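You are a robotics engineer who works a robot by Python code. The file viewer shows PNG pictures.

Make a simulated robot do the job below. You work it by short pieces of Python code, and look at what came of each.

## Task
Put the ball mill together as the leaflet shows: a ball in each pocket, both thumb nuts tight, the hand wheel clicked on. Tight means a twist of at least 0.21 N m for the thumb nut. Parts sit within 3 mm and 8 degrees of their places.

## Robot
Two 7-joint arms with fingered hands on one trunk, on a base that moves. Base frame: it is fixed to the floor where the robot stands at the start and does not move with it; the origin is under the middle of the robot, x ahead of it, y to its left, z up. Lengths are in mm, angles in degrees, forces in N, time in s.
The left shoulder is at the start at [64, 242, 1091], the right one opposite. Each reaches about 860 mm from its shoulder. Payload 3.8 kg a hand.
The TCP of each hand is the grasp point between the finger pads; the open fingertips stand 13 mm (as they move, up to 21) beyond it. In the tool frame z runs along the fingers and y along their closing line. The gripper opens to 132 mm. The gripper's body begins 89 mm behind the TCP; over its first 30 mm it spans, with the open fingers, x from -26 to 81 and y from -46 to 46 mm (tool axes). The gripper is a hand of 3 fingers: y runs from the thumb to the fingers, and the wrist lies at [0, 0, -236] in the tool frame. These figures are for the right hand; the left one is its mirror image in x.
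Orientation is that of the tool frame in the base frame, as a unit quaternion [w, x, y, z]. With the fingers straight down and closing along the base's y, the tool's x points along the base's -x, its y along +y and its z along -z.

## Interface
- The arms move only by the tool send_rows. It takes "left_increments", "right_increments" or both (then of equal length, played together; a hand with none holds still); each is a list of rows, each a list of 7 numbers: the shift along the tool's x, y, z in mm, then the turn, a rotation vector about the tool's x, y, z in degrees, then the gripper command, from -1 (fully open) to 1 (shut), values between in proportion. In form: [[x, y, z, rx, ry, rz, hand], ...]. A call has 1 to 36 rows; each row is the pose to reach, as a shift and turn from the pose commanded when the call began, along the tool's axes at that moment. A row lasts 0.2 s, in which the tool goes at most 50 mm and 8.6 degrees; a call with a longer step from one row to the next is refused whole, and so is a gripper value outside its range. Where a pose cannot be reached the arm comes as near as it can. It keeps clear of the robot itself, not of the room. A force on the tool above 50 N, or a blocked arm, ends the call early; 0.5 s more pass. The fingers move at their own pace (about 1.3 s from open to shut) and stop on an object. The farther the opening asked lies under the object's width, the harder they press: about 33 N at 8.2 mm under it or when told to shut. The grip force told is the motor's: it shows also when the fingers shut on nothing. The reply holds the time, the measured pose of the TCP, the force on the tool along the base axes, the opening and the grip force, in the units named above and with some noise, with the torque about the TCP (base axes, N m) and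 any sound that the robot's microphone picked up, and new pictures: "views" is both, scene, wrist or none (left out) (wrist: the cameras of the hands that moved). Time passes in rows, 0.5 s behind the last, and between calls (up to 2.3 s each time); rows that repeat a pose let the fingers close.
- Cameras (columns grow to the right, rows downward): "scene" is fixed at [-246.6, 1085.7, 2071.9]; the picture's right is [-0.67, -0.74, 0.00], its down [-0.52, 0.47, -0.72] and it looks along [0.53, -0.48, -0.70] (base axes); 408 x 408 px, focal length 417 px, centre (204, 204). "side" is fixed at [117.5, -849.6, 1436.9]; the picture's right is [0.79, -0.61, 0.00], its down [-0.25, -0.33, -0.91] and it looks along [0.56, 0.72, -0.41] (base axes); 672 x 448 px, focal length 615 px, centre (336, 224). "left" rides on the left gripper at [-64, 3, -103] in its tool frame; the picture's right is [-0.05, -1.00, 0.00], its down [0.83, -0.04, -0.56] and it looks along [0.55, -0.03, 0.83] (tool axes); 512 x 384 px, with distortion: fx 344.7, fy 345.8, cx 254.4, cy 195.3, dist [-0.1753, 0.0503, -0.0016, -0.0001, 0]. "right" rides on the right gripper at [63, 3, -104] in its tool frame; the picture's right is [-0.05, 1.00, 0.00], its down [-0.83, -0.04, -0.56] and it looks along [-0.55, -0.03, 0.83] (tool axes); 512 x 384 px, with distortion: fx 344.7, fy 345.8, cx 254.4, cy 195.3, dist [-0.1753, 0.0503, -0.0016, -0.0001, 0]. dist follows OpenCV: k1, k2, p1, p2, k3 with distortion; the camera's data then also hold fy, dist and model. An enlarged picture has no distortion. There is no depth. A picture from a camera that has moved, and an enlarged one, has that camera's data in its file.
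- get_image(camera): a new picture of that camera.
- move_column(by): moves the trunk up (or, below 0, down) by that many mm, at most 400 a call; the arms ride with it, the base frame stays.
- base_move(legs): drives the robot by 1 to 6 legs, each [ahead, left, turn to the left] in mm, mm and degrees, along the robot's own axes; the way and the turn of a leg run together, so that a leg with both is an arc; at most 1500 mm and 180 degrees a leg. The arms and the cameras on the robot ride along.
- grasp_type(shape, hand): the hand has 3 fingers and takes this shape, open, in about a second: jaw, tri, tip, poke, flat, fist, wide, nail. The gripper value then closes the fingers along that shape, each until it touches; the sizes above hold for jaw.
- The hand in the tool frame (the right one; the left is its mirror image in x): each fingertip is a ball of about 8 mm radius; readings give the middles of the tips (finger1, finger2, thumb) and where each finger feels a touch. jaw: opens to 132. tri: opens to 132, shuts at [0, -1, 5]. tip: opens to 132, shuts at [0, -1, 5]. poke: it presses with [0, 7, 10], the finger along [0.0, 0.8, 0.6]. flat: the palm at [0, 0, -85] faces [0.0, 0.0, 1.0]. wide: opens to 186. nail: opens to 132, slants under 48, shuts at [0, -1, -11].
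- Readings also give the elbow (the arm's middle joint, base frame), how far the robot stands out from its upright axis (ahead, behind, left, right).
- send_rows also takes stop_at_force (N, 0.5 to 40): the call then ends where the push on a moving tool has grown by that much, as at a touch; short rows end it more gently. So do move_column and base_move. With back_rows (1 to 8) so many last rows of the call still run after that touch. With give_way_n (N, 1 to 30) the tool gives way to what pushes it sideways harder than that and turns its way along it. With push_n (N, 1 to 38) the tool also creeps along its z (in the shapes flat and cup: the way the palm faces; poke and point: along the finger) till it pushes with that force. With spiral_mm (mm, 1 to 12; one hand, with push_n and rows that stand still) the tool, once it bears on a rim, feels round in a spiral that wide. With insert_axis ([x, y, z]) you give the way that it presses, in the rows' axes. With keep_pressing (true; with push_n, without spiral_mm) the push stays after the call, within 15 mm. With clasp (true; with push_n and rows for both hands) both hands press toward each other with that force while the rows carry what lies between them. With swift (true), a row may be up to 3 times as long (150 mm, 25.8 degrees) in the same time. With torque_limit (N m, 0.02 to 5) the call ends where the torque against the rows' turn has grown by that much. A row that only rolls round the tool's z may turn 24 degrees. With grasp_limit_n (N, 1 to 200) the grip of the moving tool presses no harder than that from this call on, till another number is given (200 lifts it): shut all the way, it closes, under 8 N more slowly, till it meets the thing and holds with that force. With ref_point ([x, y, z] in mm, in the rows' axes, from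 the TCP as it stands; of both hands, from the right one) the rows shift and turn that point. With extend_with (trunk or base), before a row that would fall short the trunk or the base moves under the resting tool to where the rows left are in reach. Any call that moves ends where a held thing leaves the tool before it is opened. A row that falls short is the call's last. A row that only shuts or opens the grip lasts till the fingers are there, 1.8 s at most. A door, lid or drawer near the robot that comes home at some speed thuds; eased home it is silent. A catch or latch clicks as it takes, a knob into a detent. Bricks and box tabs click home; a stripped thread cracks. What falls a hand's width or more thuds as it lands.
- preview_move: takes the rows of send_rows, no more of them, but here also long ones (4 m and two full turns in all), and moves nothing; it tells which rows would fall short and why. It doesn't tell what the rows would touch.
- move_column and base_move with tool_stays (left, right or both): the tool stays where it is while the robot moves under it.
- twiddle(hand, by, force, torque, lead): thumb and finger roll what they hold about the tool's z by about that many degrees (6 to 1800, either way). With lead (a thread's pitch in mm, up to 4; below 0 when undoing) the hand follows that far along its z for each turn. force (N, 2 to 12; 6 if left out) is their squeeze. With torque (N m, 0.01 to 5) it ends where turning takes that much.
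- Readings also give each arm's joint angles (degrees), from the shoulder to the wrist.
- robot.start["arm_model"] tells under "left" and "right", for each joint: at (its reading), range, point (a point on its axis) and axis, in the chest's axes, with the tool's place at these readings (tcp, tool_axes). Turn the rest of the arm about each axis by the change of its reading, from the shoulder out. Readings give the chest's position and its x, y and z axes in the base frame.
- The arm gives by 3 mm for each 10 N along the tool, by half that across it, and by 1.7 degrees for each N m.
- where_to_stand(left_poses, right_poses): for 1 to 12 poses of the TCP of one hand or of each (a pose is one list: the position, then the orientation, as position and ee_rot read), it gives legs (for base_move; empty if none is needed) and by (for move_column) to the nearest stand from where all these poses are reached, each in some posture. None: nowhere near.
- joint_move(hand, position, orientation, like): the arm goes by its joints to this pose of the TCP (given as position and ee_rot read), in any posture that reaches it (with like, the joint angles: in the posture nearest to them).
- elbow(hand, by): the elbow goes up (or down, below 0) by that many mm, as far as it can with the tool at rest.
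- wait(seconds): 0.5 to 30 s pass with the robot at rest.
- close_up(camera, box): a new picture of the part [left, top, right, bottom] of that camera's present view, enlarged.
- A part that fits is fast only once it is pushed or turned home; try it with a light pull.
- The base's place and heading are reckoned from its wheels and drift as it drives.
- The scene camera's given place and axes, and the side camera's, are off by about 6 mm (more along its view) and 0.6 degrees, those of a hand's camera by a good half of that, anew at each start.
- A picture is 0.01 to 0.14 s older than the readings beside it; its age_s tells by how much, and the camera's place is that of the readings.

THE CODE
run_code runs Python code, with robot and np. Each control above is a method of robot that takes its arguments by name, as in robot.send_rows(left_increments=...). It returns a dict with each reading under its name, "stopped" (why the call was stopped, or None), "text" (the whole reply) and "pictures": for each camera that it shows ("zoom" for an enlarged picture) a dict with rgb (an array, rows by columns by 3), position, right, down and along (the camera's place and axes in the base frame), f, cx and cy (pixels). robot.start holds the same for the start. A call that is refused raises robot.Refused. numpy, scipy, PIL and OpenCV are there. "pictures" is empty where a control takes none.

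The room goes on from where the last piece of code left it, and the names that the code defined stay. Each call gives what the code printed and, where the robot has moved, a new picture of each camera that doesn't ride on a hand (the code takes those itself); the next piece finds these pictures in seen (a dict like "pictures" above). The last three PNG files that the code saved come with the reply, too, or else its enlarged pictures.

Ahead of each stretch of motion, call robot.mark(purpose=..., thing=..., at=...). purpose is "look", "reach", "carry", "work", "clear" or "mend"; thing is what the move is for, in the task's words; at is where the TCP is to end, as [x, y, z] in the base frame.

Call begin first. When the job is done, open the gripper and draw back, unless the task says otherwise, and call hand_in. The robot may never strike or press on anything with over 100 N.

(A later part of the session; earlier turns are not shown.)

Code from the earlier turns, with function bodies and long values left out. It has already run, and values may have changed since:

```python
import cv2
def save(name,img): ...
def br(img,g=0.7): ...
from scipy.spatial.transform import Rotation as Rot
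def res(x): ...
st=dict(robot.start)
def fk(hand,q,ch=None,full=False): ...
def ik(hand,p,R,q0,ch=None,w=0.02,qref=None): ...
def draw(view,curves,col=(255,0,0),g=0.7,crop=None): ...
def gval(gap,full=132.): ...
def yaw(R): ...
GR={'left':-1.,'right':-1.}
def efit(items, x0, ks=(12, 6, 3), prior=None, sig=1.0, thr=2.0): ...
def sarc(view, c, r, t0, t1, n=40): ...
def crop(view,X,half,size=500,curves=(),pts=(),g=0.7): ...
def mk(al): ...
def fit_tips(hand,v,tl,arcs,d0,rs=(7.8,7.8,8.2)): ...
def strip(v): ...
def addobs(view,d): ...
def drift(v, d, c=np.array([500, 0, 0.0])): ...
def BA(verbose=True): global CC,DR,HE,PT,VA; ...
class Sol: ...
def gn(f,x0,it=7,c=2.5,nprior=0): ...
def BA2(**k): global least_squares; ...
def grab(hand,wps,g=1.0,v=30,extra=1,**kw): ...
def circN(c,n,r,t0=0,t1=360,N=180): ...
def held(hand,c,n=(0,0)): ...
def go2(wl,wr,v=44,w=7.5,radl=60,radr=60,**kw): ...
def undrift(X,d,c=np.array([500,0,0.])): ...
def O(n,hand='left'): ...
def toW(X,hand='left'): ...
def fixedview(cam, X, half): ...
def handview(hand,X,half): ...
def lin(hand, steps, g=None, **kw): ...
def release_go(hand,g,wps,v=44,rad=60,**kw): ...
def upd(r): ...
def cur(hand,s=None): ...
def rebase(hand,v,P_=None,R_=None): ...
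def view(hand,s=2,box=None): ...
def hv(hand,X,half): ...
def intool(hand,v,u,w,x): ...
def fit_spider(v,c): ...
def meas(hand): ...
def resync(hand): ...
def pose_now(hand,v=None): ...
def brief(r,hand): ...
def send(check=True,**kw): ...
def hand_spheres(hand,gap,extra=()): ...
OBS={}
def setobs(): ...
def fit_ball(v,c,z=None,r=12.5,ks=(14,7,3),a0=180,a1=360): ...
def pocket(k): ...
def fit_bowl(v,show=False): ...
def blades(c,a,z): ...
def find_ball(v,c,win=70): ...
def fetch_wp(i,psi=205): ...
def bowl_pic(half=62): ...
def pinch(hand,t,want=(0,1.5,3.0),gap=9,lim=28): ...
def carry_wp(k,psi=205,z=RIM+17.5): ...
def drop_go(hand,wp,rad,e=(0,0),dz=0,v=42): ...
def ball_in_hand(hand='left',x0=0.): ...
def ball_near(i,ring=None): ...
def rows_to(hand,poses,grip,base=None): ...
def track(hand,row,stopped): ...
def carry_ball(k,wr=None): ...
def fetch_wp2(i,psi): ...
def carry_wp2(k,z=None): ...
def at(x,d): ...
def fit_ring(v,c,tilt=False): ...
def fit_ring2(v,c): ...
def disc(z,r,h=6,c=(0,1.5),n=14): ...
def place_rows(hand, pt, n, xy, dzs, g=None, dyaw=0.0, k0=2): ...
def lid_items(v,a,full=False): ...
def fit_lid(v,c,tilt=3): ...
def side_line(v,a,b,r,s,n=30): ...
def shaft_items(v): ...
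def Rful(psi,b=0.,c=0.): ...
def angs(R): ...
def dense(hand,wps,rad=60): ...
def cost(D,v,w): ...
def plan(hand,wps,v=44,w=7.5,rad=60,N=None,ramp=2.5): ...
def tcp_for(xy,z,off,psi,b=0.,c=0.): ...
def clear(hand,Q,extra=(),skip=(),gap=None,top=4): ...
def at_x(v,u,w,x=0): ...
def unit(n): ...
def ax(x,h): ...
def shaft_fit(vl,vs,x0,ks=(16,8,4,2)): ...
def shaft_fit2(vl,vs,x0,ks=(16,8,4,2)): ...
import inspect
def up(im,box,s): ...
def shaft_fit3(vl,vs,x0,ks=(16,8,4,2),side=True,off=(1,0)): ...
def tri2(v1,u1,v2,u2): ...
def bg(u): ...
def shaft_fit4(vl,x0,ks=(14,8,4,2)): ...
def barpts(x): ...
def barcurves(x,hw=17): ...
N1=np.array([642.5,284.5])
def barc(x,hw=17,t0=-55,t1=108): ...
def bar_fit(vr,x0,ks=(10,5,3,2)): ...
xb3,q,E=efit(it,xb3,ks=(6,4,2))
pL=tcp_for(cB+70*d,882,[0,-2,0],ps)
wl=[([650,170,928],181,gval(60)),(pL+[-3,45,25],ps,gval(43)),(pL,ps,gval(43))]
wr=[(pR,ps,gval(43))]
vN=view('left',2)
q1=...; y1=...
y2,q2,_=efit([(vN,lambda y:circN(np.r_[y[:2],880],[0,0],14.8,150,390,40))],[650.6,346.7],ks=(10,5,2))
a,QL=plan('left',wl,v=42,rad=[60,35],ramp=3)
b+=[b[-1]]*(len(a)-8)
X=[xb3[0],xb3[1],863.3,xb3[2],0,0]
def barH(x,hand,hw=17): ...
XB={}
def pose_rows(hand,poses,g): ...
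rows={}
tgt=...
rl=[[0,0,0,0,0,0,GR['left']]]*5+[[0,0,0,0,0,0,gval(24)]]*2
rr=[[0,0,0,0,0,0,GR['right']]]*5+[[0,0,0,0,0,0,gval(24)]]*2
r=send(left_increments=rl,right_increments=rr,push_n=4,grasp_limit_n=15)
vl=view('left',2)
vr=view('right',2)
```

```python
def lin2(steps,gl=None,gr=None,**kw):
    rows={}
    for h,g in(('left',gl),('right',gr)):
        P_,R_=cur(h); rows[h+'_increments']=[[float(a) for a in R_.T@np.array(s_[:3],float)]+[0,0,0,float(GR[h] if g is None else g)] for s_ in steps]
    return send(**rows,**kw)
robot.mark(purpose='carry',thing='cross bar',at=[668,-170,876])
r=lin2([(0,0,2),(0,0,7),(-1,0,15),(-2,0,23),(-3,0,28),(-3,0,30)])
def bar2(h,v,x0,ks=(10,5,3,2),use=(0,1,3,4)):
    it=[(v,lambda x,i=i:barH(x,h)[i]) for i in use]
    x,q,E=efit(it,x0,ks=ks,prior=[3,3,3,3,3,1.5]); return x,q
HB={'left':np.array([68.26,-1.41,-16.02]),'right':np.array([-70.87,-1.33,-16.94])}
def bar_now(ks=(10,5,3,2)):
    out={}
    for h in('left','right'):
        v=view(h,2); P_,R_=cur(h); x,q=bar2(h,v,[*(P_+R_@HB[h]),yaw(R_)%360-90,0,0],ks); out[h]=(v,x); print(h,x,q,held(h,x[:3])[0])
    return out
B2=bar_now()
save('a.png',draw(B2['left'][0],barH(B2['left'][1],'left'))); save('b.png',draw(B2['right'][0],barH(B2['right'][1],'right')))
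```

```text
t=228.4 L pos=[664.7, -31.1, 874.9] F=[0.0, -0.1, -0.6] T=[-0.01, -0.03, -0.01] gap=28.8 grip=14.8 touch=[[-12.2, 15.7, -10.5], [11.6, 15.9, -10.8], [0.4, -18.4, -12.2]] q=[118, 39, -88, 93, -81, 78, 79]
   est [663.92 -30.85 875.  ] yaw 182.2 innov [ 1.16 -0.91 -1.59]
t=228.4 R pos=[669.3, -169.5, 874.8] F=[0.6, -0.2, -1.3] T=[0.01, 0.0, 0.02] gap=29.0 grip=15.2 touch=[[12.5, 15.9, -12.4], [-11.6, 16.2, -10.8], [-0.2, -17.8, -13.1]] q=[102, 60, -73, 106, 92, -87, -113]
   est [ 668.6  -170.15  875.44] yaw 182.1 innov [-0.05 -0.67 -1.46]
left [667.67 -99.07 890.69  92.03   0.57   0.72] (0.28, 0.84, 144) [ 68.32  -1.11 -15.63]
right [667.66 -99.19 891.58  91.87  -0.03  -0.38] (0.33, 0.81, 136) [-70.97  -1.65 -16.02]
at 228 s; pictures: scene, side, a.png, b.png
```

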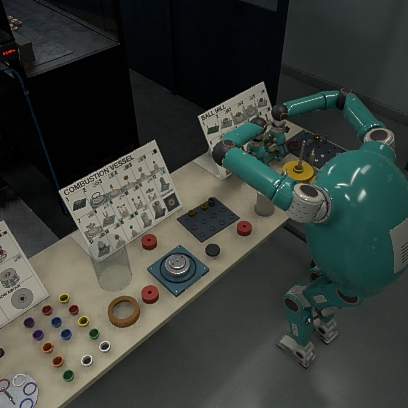

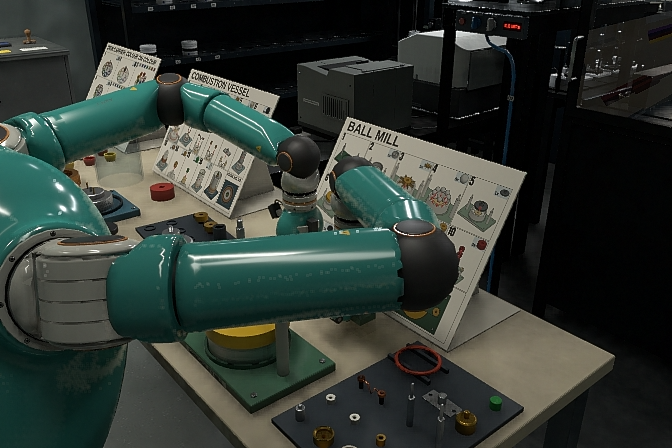

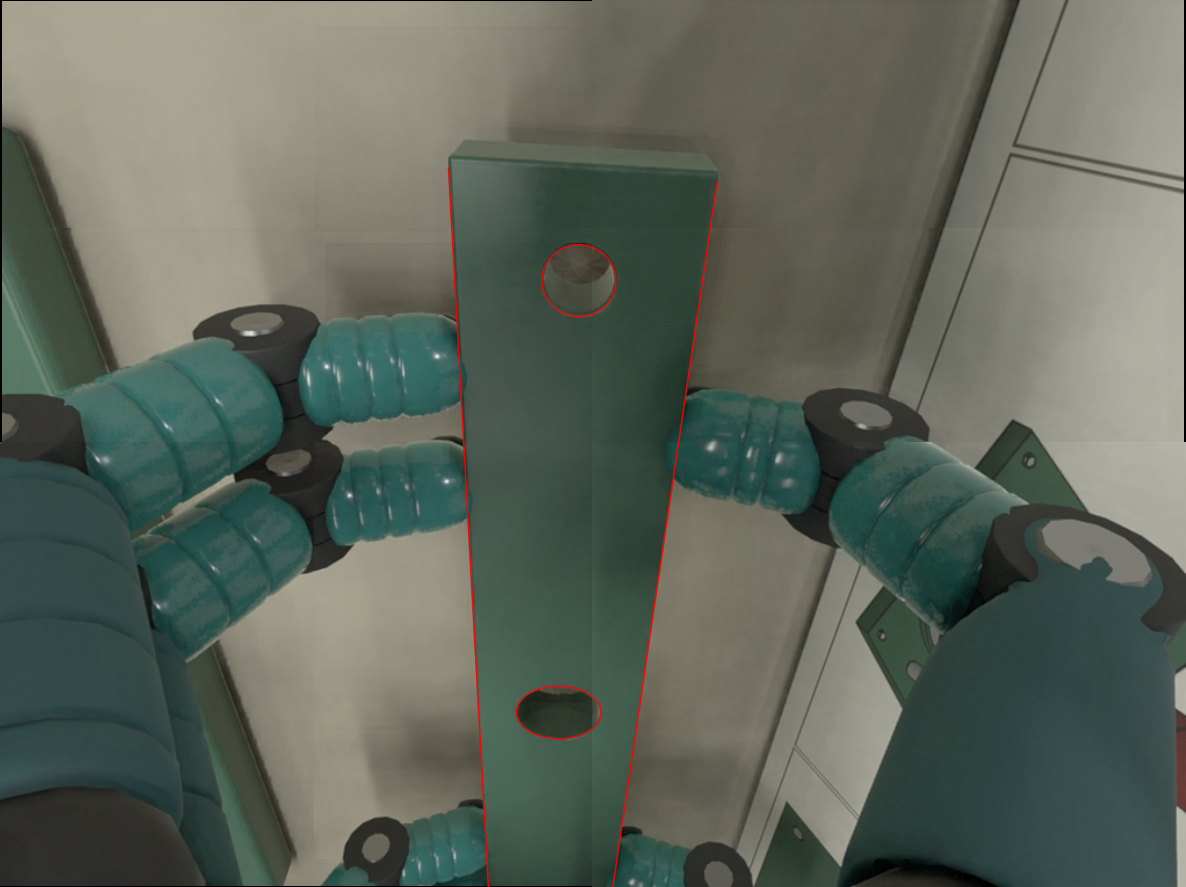

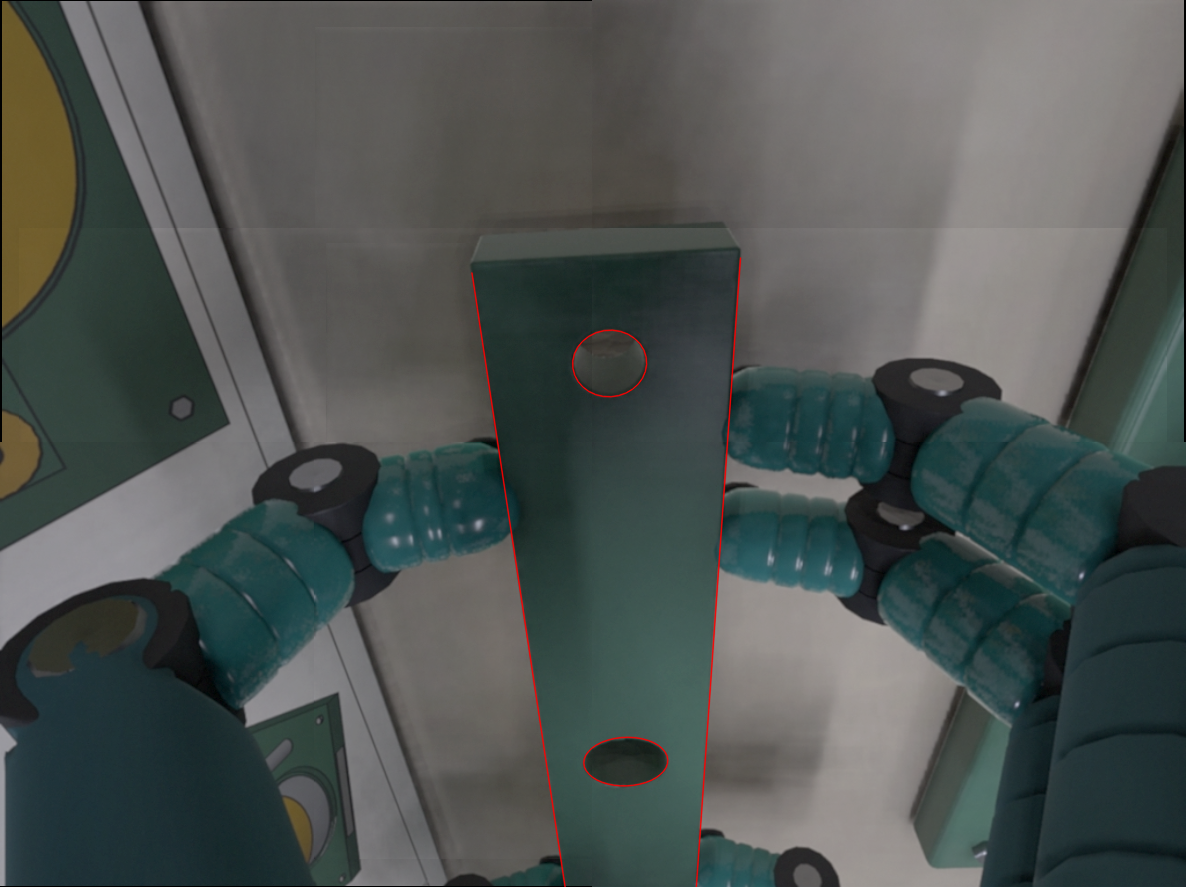

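```python
HB={'left':np.array([68.32,-1.11,-15.63]),'right':np.array([-70.97,-1.65,-16.02])}
c0=np.array([667.7,-99.1,891.1]); P_=cur('right')[0]; ps=yaw(cur('right')[1])
wp=[np.array([645,-103,1020.]),np.array([560,-116,1112.]),np.array([498.2,-126.0,1104.])]
_,Q=plan('right',[(P_+w-c0,ps,None,None,None) for w in wp],v=30,rad=[70,40],ramp=4)
steps=Q[:,:3]-P_; print(len(steps)); print((c0+steps).round(0)[-7:])
robot.mark(purpose='carry',thing='cross bar',at=[float(v) for v in Q[-1,:3]])
r=lin2(steps)
B2=bar_now()
def posts_c(dx=(0,0,0)):
    return [circN(np.array(p)+dx,[0,0],r_,0,360,30) for p,r_ in[((496,-30.7,987.6),4),((496,-30.7,963),9),((503.1,-220.5,987.6),4),((503.1,-220.5,963),9),((498.2,-126,1077.7),4),((498.2,-126,1065.7),6),((498.2,-126,979.7),8)]]
save('a.png',draw(B2['left'][0],barH(B2['left'][1],'left')+posts_c())); save('b.png',draw(B2['right'][0],barH(B2['right'][1],'right')+posts_c()))
ss=fixedview('side',[498,-127,1040],130); save('c.png',draw(ss,posts_c()))
```

```text
15
[[ 598. -110. 1071.]
 [ 578. -113. 1091.]
 [ 553. -117. 1105.]
 [ 529. -121. 1108.]
 [ 512. -124. 1106.]
 [ 502. -125. 1104.]
 [ 498. -126. 1104.]]
t=231.8 L pos=[495.0, -57.8, 1087.7] F=[-0.2, 4.0, -1.8] T=[-0.06, 0.03, -0.03] gap=28.3 grip=15.0 touch=[[-10.7, 15.9, -10.5], [12.0, 16.0, -11.3], [-0.1, -18.1, -12.7]] q=[141, 43, -72, 110, -56, 91, 102]
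   est [ 494.82  -58.16 1087.98] yaw 182.2 innov [0.62 0.36 0.15]
t=231.8 R pos=[499.6, -197.0, 1087.3] F=[1.1, -4.8, -1.7] T=[0.05, -0.05, 0.01] gap=28.3 grip=15.0 touch=[[11.3, 15.5, -10.6], [-10.8, 15.4, -11.0], [0.4, -18.0, -11.5]] q=[124, 76, -55, 129, 127, -103, -94]
   est [ 499.13 -197.05 1088.01] yaw 182.1 innov [ 0.06 -0.01 -0.68]
left [ 498.33 -126.   1103.31   91.85    0.15   -1.62] (0.32, 0.8, 146) [ 67.93  -0.9  -15.31]
right [ 498.46 -126.47 1104.36   91.66   -0.31   -1.71] (0.38, 0.79, 137) [-70.58  -1.91 -16.28]
at 232 s; pictures: scene, side, a.png, b.png, c.png
```

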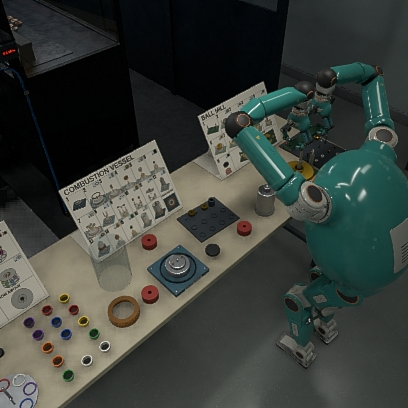

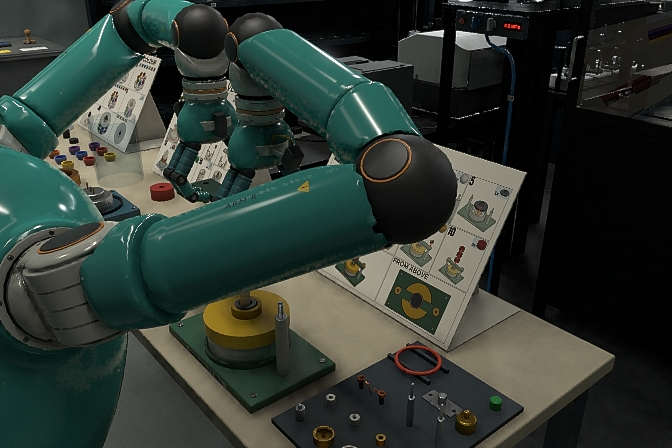

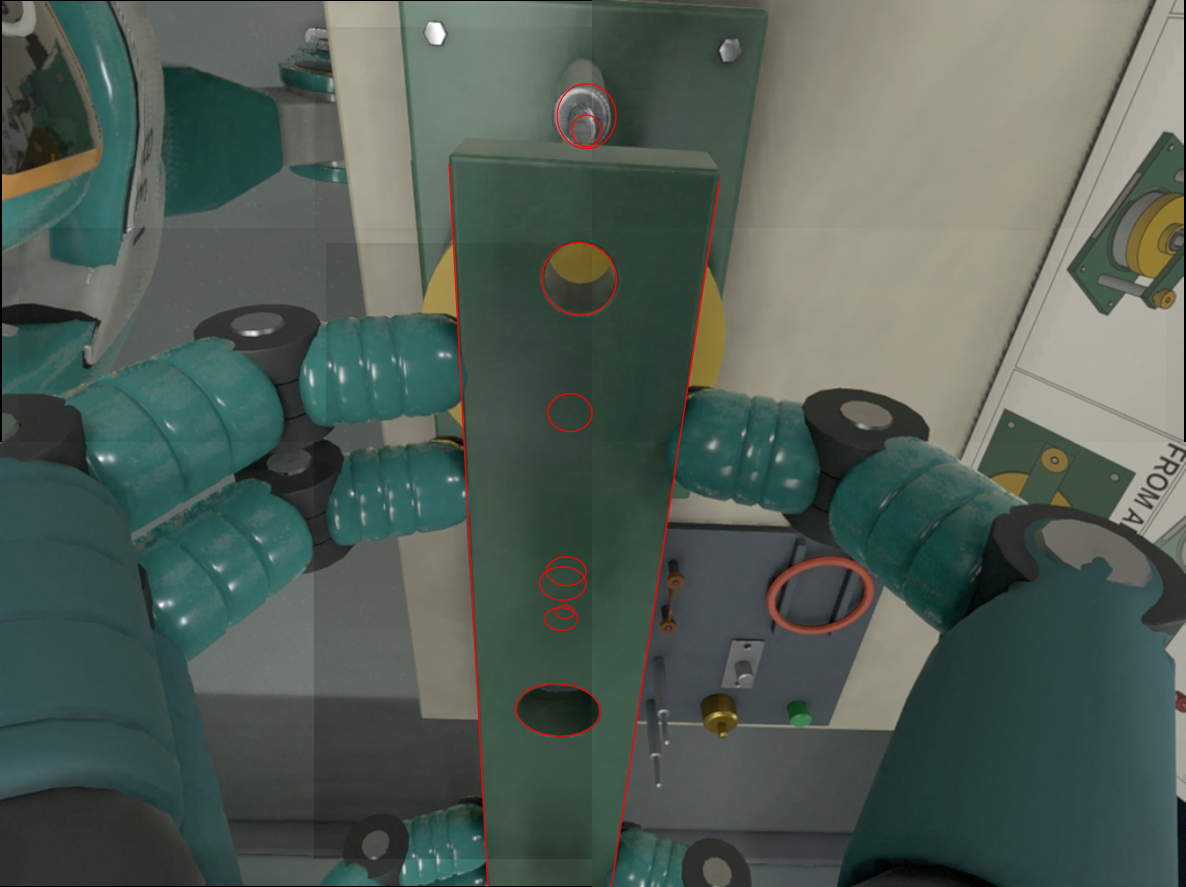

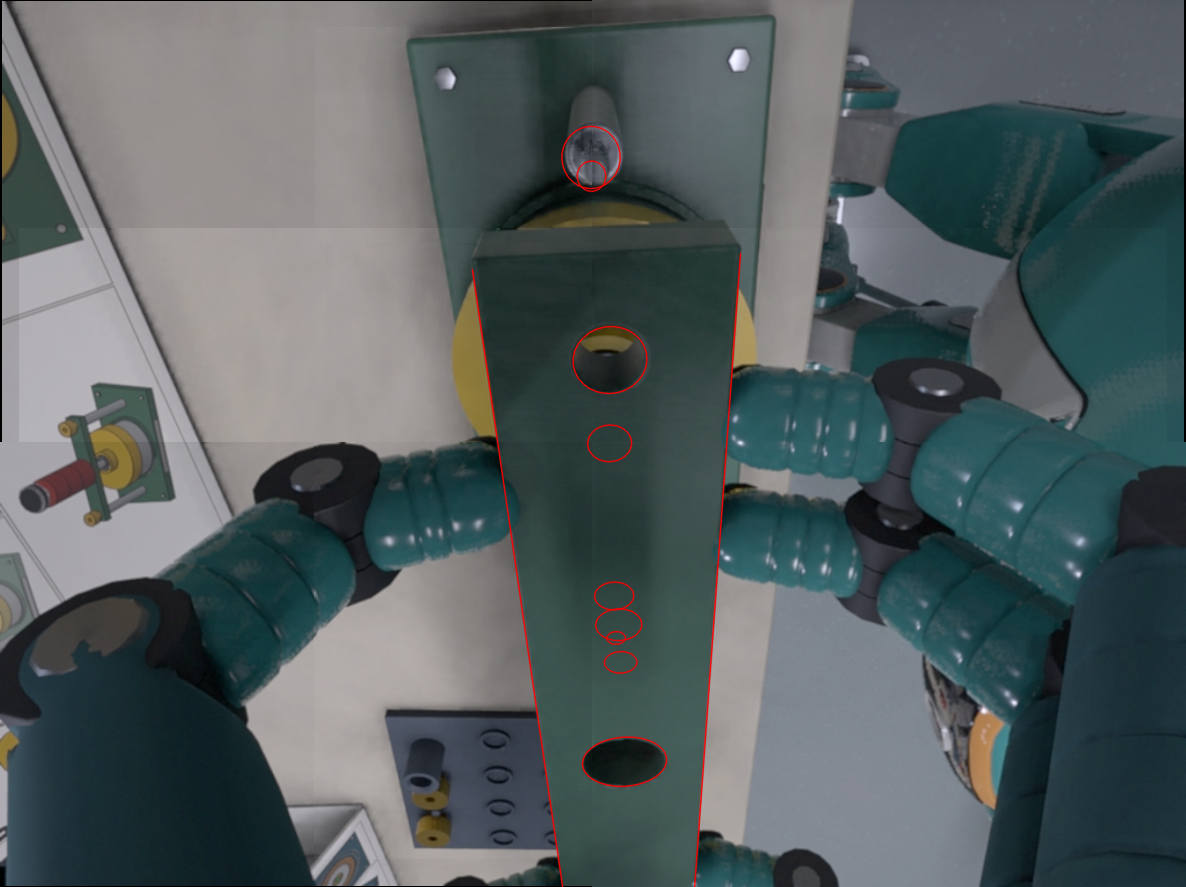

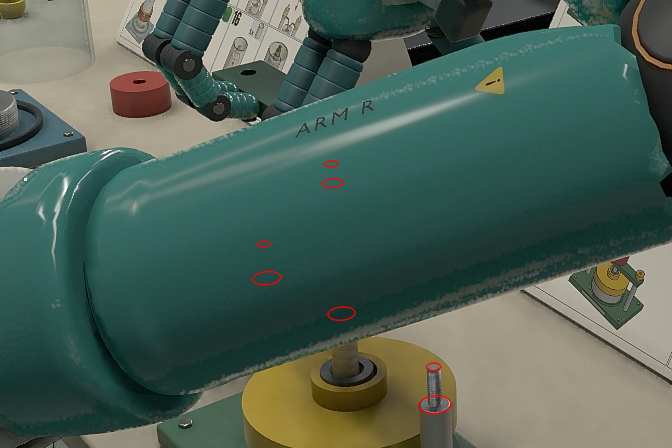

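```python
PS={}; ims=[]
for h,p in(('left',[496,-30.7]),('right',[503.1,-220.5])):
    vz=hv(h,[*p,965],22)
    y,q,E=efit([(vz,lambda y:circN(np.r_[y[:2],962.5],[0,0],9,0,360,50))]+[(vz,lambda y,s=s:side_line(vz,np.r_[y[:2],880],np.r_[y[:2],930],9,s,15)) for s in(1,-1)],p,ks=(14,6,3,2))
    x=B2[h][1]; hole=barH(x,h)[1][:-1].mean(0); PS[h]=(y,hole); print(h,y,q,'hole',hole,'diff',y-hole[:2])
    ims.append(draw(vz,[circN(np.r_[y[:2],962.5],[0,0],9,0,360,50),circN(np.r_[y[:2],987.6],[0,0],3.2,0,360,50)]))
save('a.png',cv2.resize(np.hstack(ims),None,fx=1.6,fy=1.6,interpolation=cv2.INTER_CUBIC))
```

```text
left [494.33 -32.13] (0.68, 0.7, 46) hole [ 495.26  -31.05 1103.06] diff [-0.92 -1.09]
right [ 501.79 -221.57] (0.3, 0.96, 72) hole [ 501.21 -221.43 1103.84] diff [ 0.58 -0.14]
at 232 s; pictures: a.png
```

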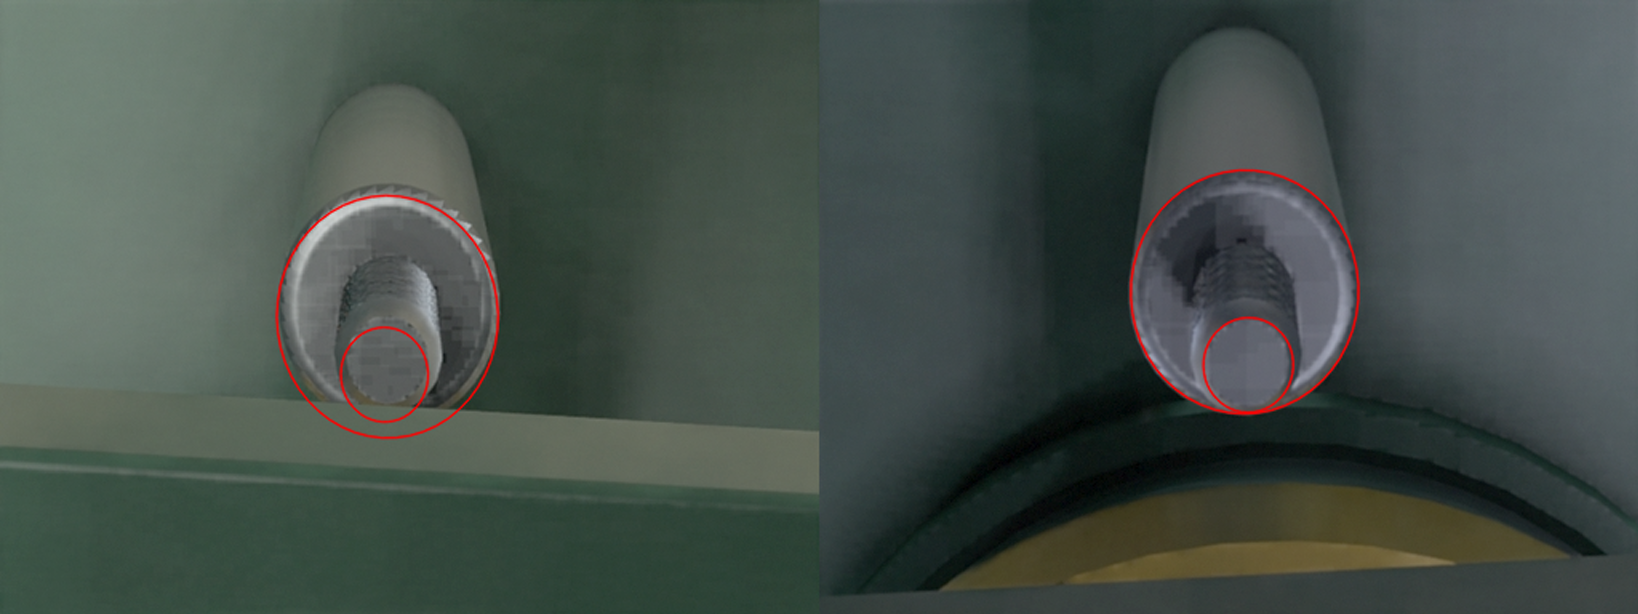

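```python
def lin2d(dl,dr,dzs,k0=2,**kw):
    rows={}
    for h,dd in(('left',dl),('right',dr)):
        P_,R_=cur(h); rows[h+'_increments']=[[float(a) for a in R_.T@np.r_[min(1,(i+1)/k0)*np.array(dd[:2],float),-dz]]+[0,0,0,float(GR[h])] for i,dz in enumerate(dzs)]
    return send(**rows,**kw)
robot.mark(purpose='carry',thing='cross bar',at=[499.5,-197.4,988])
r=lin2d((-0.5,0.4),(0.4,-0.4),list(np.linspace(0,100,21)[1:]),stop_at_force=6)
B2=bar_now()
ims=[]
for h,p in(('left',[494.5,-31.1]),('right',[501.8,-221.5])):
    x=B2[h][1]; hole=barH(x,h)[1][:-1].mean(0); vz=hv(h,[*p,985],34); PS[h]=(np.array(p),hole,vz); print(hole)
    ims.append(draw(vz,[barH(x,h)[1],circN(np.r_[p,987.6],[0,0],3.2,0,360,50)]+[side_line(vz,np.r_[p,866],np.r_[p,900],9,s,15) for s in(1,-1)]))
save('a.png',cv2.resize(np.hstack(ims),None,fx=1.8,fy=1.8,interpolation=cv2.INTER_CUBIC))
save('b.png',draw(B2['left'][0],barH(B2['left'][1],'left')))
```

```text
t=236.2 L pos=[494.8, -57.2, 986.5] F=[0.4, 0.6, -2.0] T=[-0.02, 0.0, -0.01] gap=28.3 grip=15.1 touch=[[-12.6, 15.2, -10.9], [11.5, 14.9, -12.2], [0.1, -17.7, -11.8]] q=[134, 41, -80, 119, -67, 81, 107]
   est [494.43 -57.52 987.37] yaw 182.2 innov [ 0.29  0.61 -1.5 ]
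t=236.2 R pos=[500.7, -195.3, 986.3] F=[-1.2, -0.2, -1.2] T=[-0.03, 0.02, 0.08] gap=28.3 grip=15.2 touch=[[10.3, 16.2, -11.4], [-12.4, 16.6, -11.3], [-0.6, -18.7, -11.6]] q=[113, 77, -61, 139, 113, -92, -91]
   est [ 499.84 -196.8   987.5 ] yaw 182.0 innov [ 0.76  1.62 -1.26]
left [ 499.07 -125.35 1002.98   92.38    0.22    1.05] (0.38, 0.81, 135) [ 67.96  -2.03 -15.62]
right [ 498.14 -125.58 1003.77   92.64   -0.81    0.78] (0.31, 0.84, 127) [-71.26  -0.83 -16.18]
[ 495.13  -30.43 1002.62]
[ 502.52 -220.47 1002.43]
at 236 s; pictures: scene, side, a.png, b.png
```

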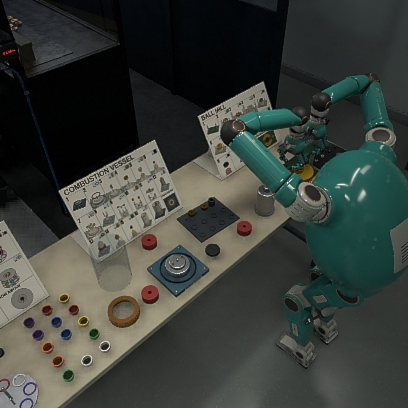

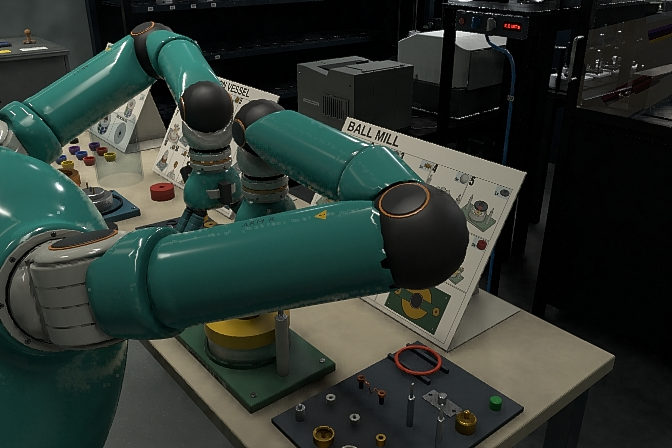

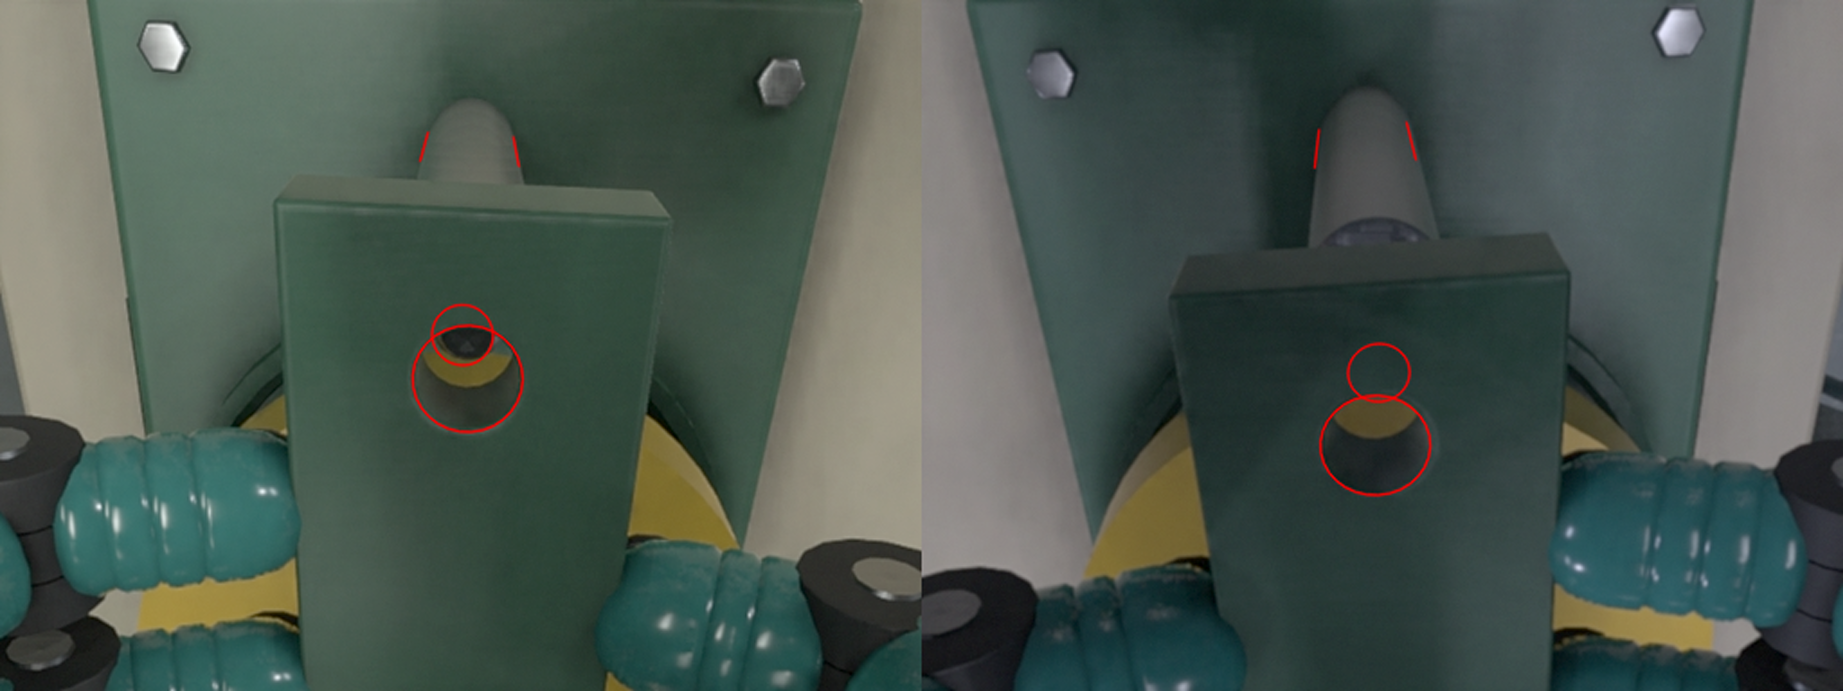

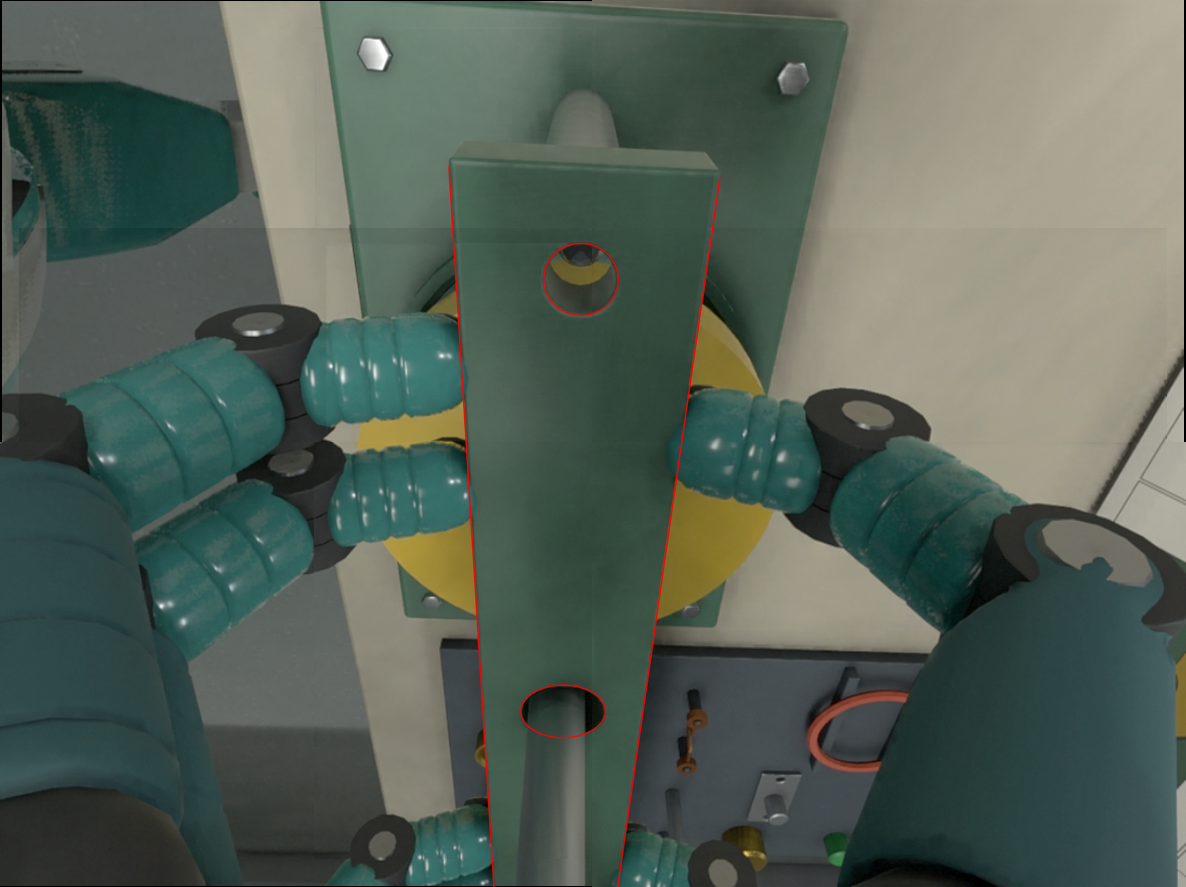

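```python
robot.mark(purpose='carry',thing='cross bar',at=[499,-197,959])
r=lin2d((-0.4,0),(-0.8,0),[1.5,3.5,6,9,12,15,18,21,24,26.5,28.5,30,31],stop_at_force=6)
print(r['stopped'])
B2=bar_now()
save('a.png',draw(B2['left'][0],barH(B2['left'][1],'left'))); save('b.png',draw(B2['right'][0],barH(B2['right'][1],'right')))
```

```text
t=239.0 L pos=[493.0, -56.6, 957.9] F=[1.0, -1.3, 5.4] T=[0.0, -0.03, 0.03] gap=28.8 grip=15.1 touch=[[-12.3, 15.3, -11.9], [11.7, 15.7, -11.4], [0.4, -19.1, -12.0]] q=[131, 39, -82, 120, -72, 78, 109]
   est [493.77 -57.37 956.85] yaw 182.2 innov [-0.76  0.44  1.37]
t=239.0 R pos=[500.0, -197.1, 956.8] F=[-0.5, -1.2, 2.5] T=[0.02, 0.0, 0.02] gap=28.7 grip=15.2 touch=[[10.8, 16.4, -12.2], [-12.4, 16.6, -10.8], [-0.1, -18.3, -12.1]] q=[108, 76, -64, 141, 107, -90, -91]
   est [ 499.13 -196.72  957.11] yaw 182.0 innov [0.27 0.23 1.76]
None
left [ 498.33 -125.87  972.76   92.22    0.9     0.53] (0.31, 0.79, 131) [ 68.63  -1.93 -15.9 ]
right [ 497.63 -125.36  973.57   92.47   -0.63    0.11] (0.3, 0.86, 116) [-71.39  -1.   -16.36]
at 239 s; pictures: scene, side, a.png, b.png
```

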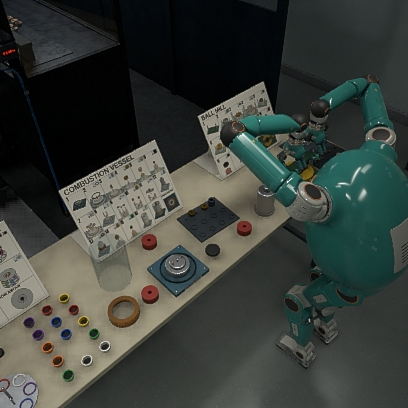

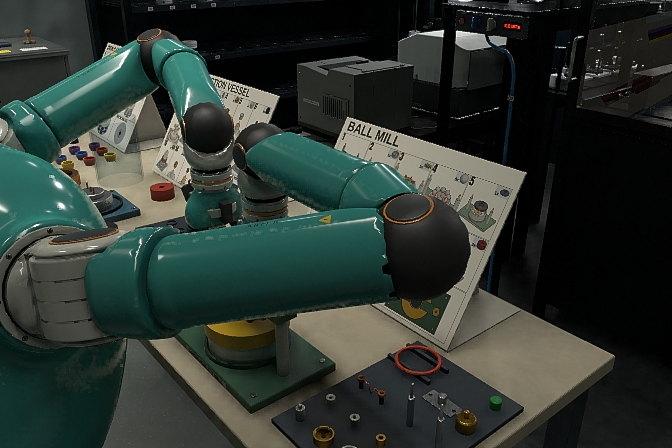

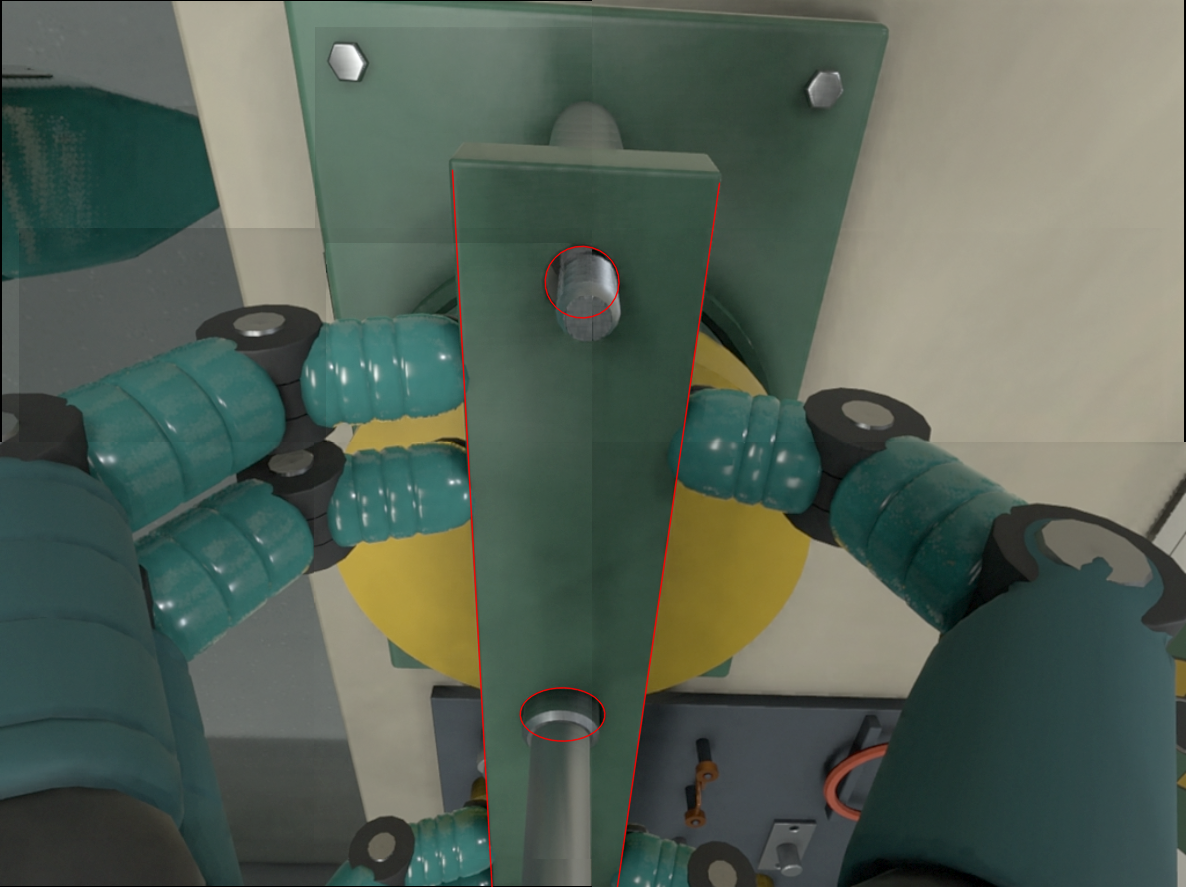

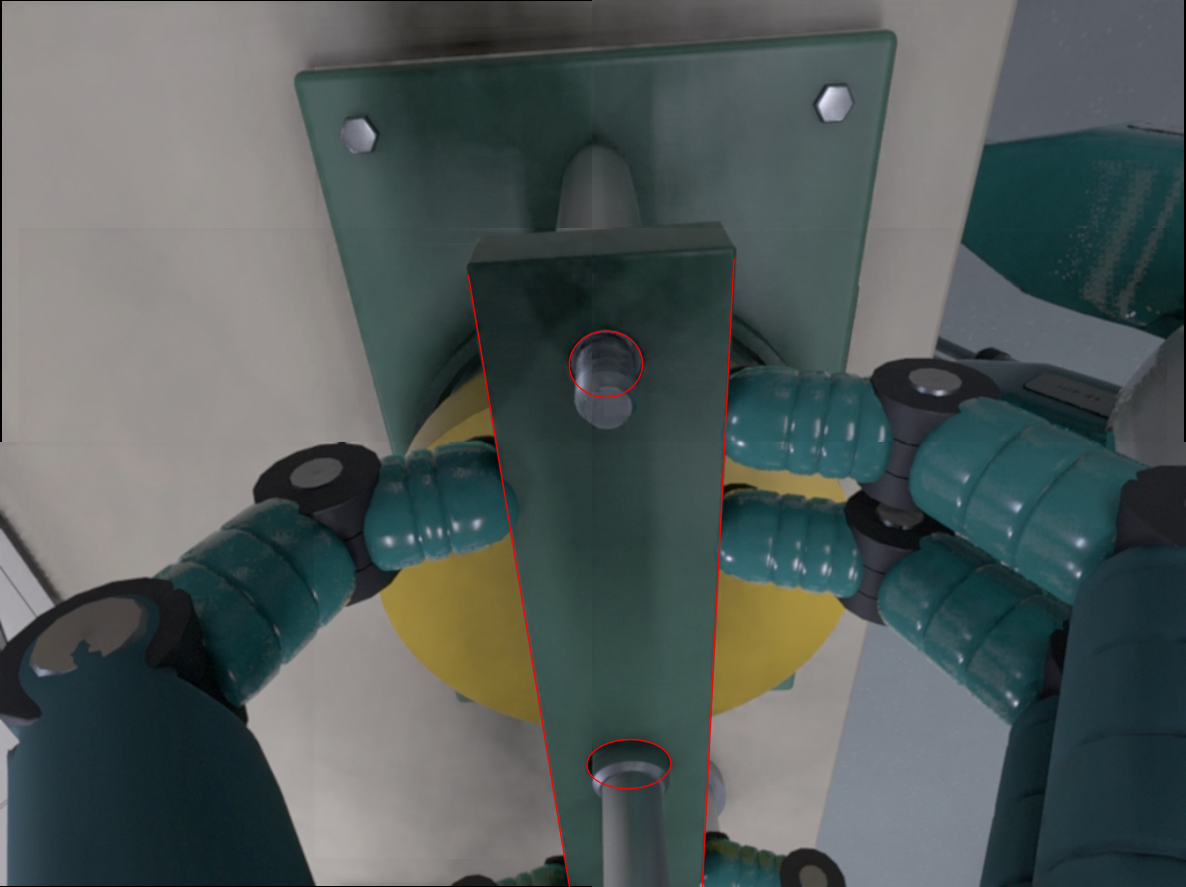

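```python
print(st['stands out'],st['robot x, y, heading'],st['chest position'],st['right_elbow'],st['left_elbow'])
print(robot.start['right_position'],robot.start['right_ee_rot'],robot.start['right_elbow'])
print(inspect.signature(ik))
N1=np.array([643.6,285.6]); N2=np.array([650.4,346.2]); OBS['nut1'][:2]=N1; OBS['nut2'][:2]=N2; OBS['holder'][:2]=[642.2,246.5]
PL,RL=cur('left'); PR,RR=cur('right')
GR['left']=gval(47); GR['right']=gval(47)
wl=[(PL+[-1,22,45],182,gval(47)),([520,70,1035],182,gval(60)),([625,250,985],180,gval(100)),(np.r_[N1,925],180,-1)]
wr=[(PR+[1,-22,45],182,gval(47)),([505,-340,1030],170,None),([480,-600,1010],140,None)]
a,QL=plan('left',wl,v=44,rad=[20,70,40],ramp=3); b,QR=plan('right',wr,v=44,rad=[20,70],ramp=3)
print(len(a),len(b)); print(clear('left',QL,top=6,skip=('studL','postL'))); print(clear('right',QR,top=4,skip=('studR','postR')))
print(robot.preview_move(right_increments=b)['text'])
```

```text
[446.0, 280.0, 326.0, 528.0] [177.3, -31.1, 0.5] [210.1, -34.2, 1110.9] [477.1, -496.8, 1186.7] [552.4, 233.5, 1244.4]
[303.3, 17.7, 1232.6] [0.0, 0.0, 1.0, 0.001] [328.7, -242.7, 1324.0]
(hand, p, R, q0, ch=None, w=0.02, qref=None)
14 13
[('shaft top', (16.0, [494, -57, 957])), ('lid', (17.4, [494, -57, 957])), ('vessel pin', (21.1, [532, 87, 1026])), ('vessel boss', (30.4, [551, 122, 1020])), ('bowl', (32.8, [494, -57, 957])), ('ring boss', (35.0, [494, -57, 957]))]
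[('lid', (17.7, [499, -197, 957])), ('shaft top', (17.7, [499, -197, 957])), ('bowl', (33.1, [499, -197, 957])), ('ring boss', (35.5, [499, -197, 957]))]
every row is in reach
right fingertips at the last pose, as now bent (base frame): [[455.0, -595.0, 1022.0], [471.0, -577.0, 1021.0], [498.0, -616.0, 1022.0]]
at 239 s; pictures: scene, side
```

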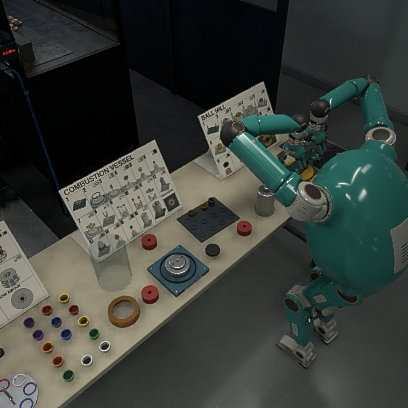

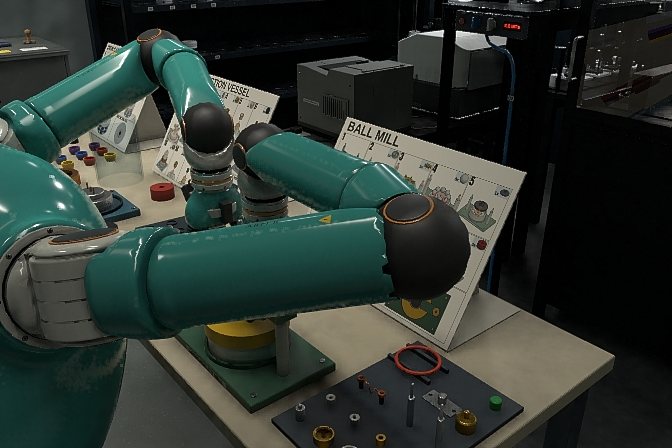

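```python
wl=[(PL+[-1,22,50],182,gval(47)),([530,70,1040],182,gval(60)),([625,250,985],180,gval(100)),(np.r_[N1,925],180,-1)]
wr=[(PR+[1,-22,50],182,gval(47)),([495,-390,1015],165,None),([370,-590,975],135,None),([345,-625,860],125,None)]
b,QR=plan('right',wr,v=46,rad=[20,80,60],ramp=3); a,QL=plan('left',wl,v=44,rad=[20,70,40],ramp=3,N=len(b))
a=[[0,0,0,0,0,0,gval(47)]]+a; b=[[0,0,0,0,0,0,gval(47)]]+b
pv=robot.preview_move(left_increments=a,right_increments=b)['text']; print(len(a),pv,clear('right',QR,top=3,skip=('studR','postR','lid','shaft top','bowl','ring boss')))
if pv.startswith('every row is in reach'):
    robot.mark(purpose='clear',thing='cross bar',at=[float(N1[0]),float(N1[1]),925])
    r=send(left_increments=a,right_increments=b,grasp_limit_n=200); print(r['right_elbow'])
    ss=fixedview('side',[498,-127,980],130); save('a.png',br(ss['rgb'],0.7))
```

```text
17 right hand would fall short: row 12, 13, 14, 15, 16, 17 (row 12: joint 2 at its end (1 is at the shoulder); short by 31.0 mm and 4.0 degrees; another posture of the arm reaches the last pose; with extend_with the robot looks for a place from which the rows are in reach)
left fingertips at the last pose, as now bent (base frame): [[624.0, 298.0, 937.0], [624.0, 274.0, 937.0], [670.0, 286.0, 937.0]]
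right fingertips at the last pose, as now bent (base frame): [[322.0, -614.0, 872.0], [342.0, -600.0, 871.0], [358.0, -645.0, 872.0]] [('other hand', (35.8, [499, -197, 957])), ('shaft', (49.4, [499, -197, 957])), ('rodA', (79.6, [485, -385, 1010]))]
at 239 s; pictures: scene, side
```

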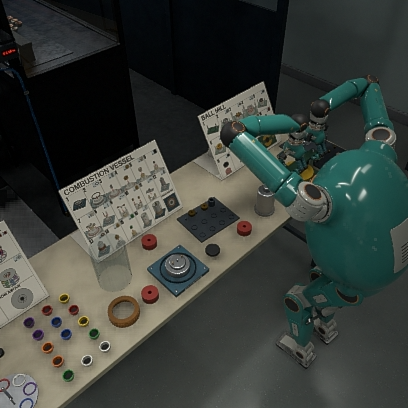

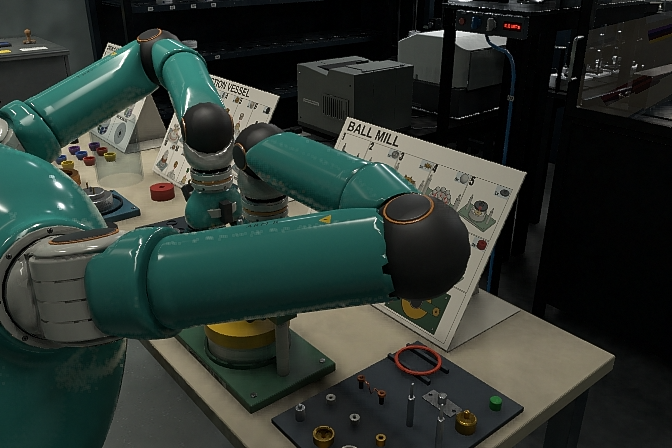

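```python
camS=fixedview('side',[498,-127,980],130)['position']
def segd(a,b,c,d):
    t=np.linspace(0,1,40)[:,None]; A=a+t*(b-a); C=c+t*(d-c); return np.linalg.norm(A[:,None]-C[None],axis=2).min()
def occl(q):
    P,R,pts=fk('right',q,None,True); m=1e9
    for T in([495,-31,990],[502,-221,975],[498,-126,1100],[498,-126,930]):
        T=np.array(T,float)
        m=min(m,segd(camS,T,pts[1],pts[3])-68,segd(camS,T,pts[3],pts[5])-55,segd(camS,T,pts[5],P)-60)
    return m,pts[3]
q0=np.array(st['right_joint angles']); res=[]
for (px,py,pz) in[(560,-480,1000),(600,-560,1000),(520,-560,1000),(600,-680,980),(640,-460,1020)]:
  for ps,b in[(182,-45),(150,-45),(120,-45),(120,-70),(150,-70),(95,-60)]:
    wr=[(PR+[1,-22,50],182,gval(47)),([px,py,pz],ps,None,b,0)]
    _,QR=plan('right',wr,v=46,rad=[20],ramp=3); q=q0.copy(); bad=0
    for q_ in QR:
        q,e,el=ik('right',q_[:3],Rful(q_[3],q_[5],q_[6]),q,qref=q); bad=max(bad,e)
    o,el=occl(q); res.append((round(o),px,py,pz,ps,b,len(QR),round(bad,1),el.round().tolist(),q.round().tolist()))
for r_ in sorted(res,reverse=True)[:12]: print(r_)
```

```text
(54, 560, -480, 1000, 150, -70, 15, np.float64(0.0), [168.0, -571.0, 1073.0], [155.0, 146.0, -132.0, 97.0, 148.0, -76.0, -172.0])
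(54, 520, -560, 1000, 150, -70, 15, np.float64(10.4), [182.0, -571.0, 1058.0], [163.0, 147.0, -128.0, 78.0, 142.0, -96.0, -172.0])
(52, 600, -560, 1000, 120, -70, 17, np.float64(0.0), [132.0, -565.0, 1126.0], [134.0, 145.0, -124.0, 103.0, 159.0, -45.0, -172.0])
(52, 600, -680, 980, 120, -70, 17, np.float64(0.0), [200.0, -576.0, 1063.0], [166.0, 144.0, -135.0, 65.0, 143.0, -72.0, -172.0])
(51, 600, -680, 980, 95, -60, 19, np.float64(0.0), [136.0, -565.0, 1164.0], [122.0, 142.0, -119.0, 98.0, 148.0, -29.0, -151.0])
(51, 520, -560, 1000, 120, -70, 17, np.float64(40.7), [111.0, -553.0, 1163.0], [120.0, 147.0, -116.0, 102.0, 163.0, -56.0, -172.0])
(44, 560, -480, 1000, 120, -70, 17, np.float64(23.5), [109.0, -550.0, 1173.0], [116.0, 147.0, -115.0, 121.0, 164.0, -34.0, -172.0])
(42, 600, -560, 1000, 150, -70, 15, np.float64(18.4), [221.0, -581.0, 1076.0], [170.0, 140.0, -139.0, 76.0, 144.0, -86.0, -172.0])
(39, 520, -560, 1000, 150, -45, 12, np.float64(0.0), [167.0, -576.0, 1158.0], [130.0, 138.0, -111.0, 92.0, 140.0, -84.0, -172.0])
(36, 600, -680, 980, 150, -70, 15, np.float64(77.5), [228.0, -584.0, 1089.0], [170.0, 137.0, -137.0, 60.0, 140.0, -90.0, -172.0])
(32, 520, -560, 1000, 182, -45, 12, np.float64(50.2), [230.0, -586.0, 1099.0], [170.0, 136.0, -128.0, 86.0, 124.0, -112.0, -172.0])
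(30, 640, -460, 1020, 120, -70, 17, np.float64(0.0), [155.0, -572.0, 1164.0], [124.0, 139.0, -117.0, 121.0, 161.0, -24.0, -166.0])
at 239 s; pictures: 1660_zoom.png
```

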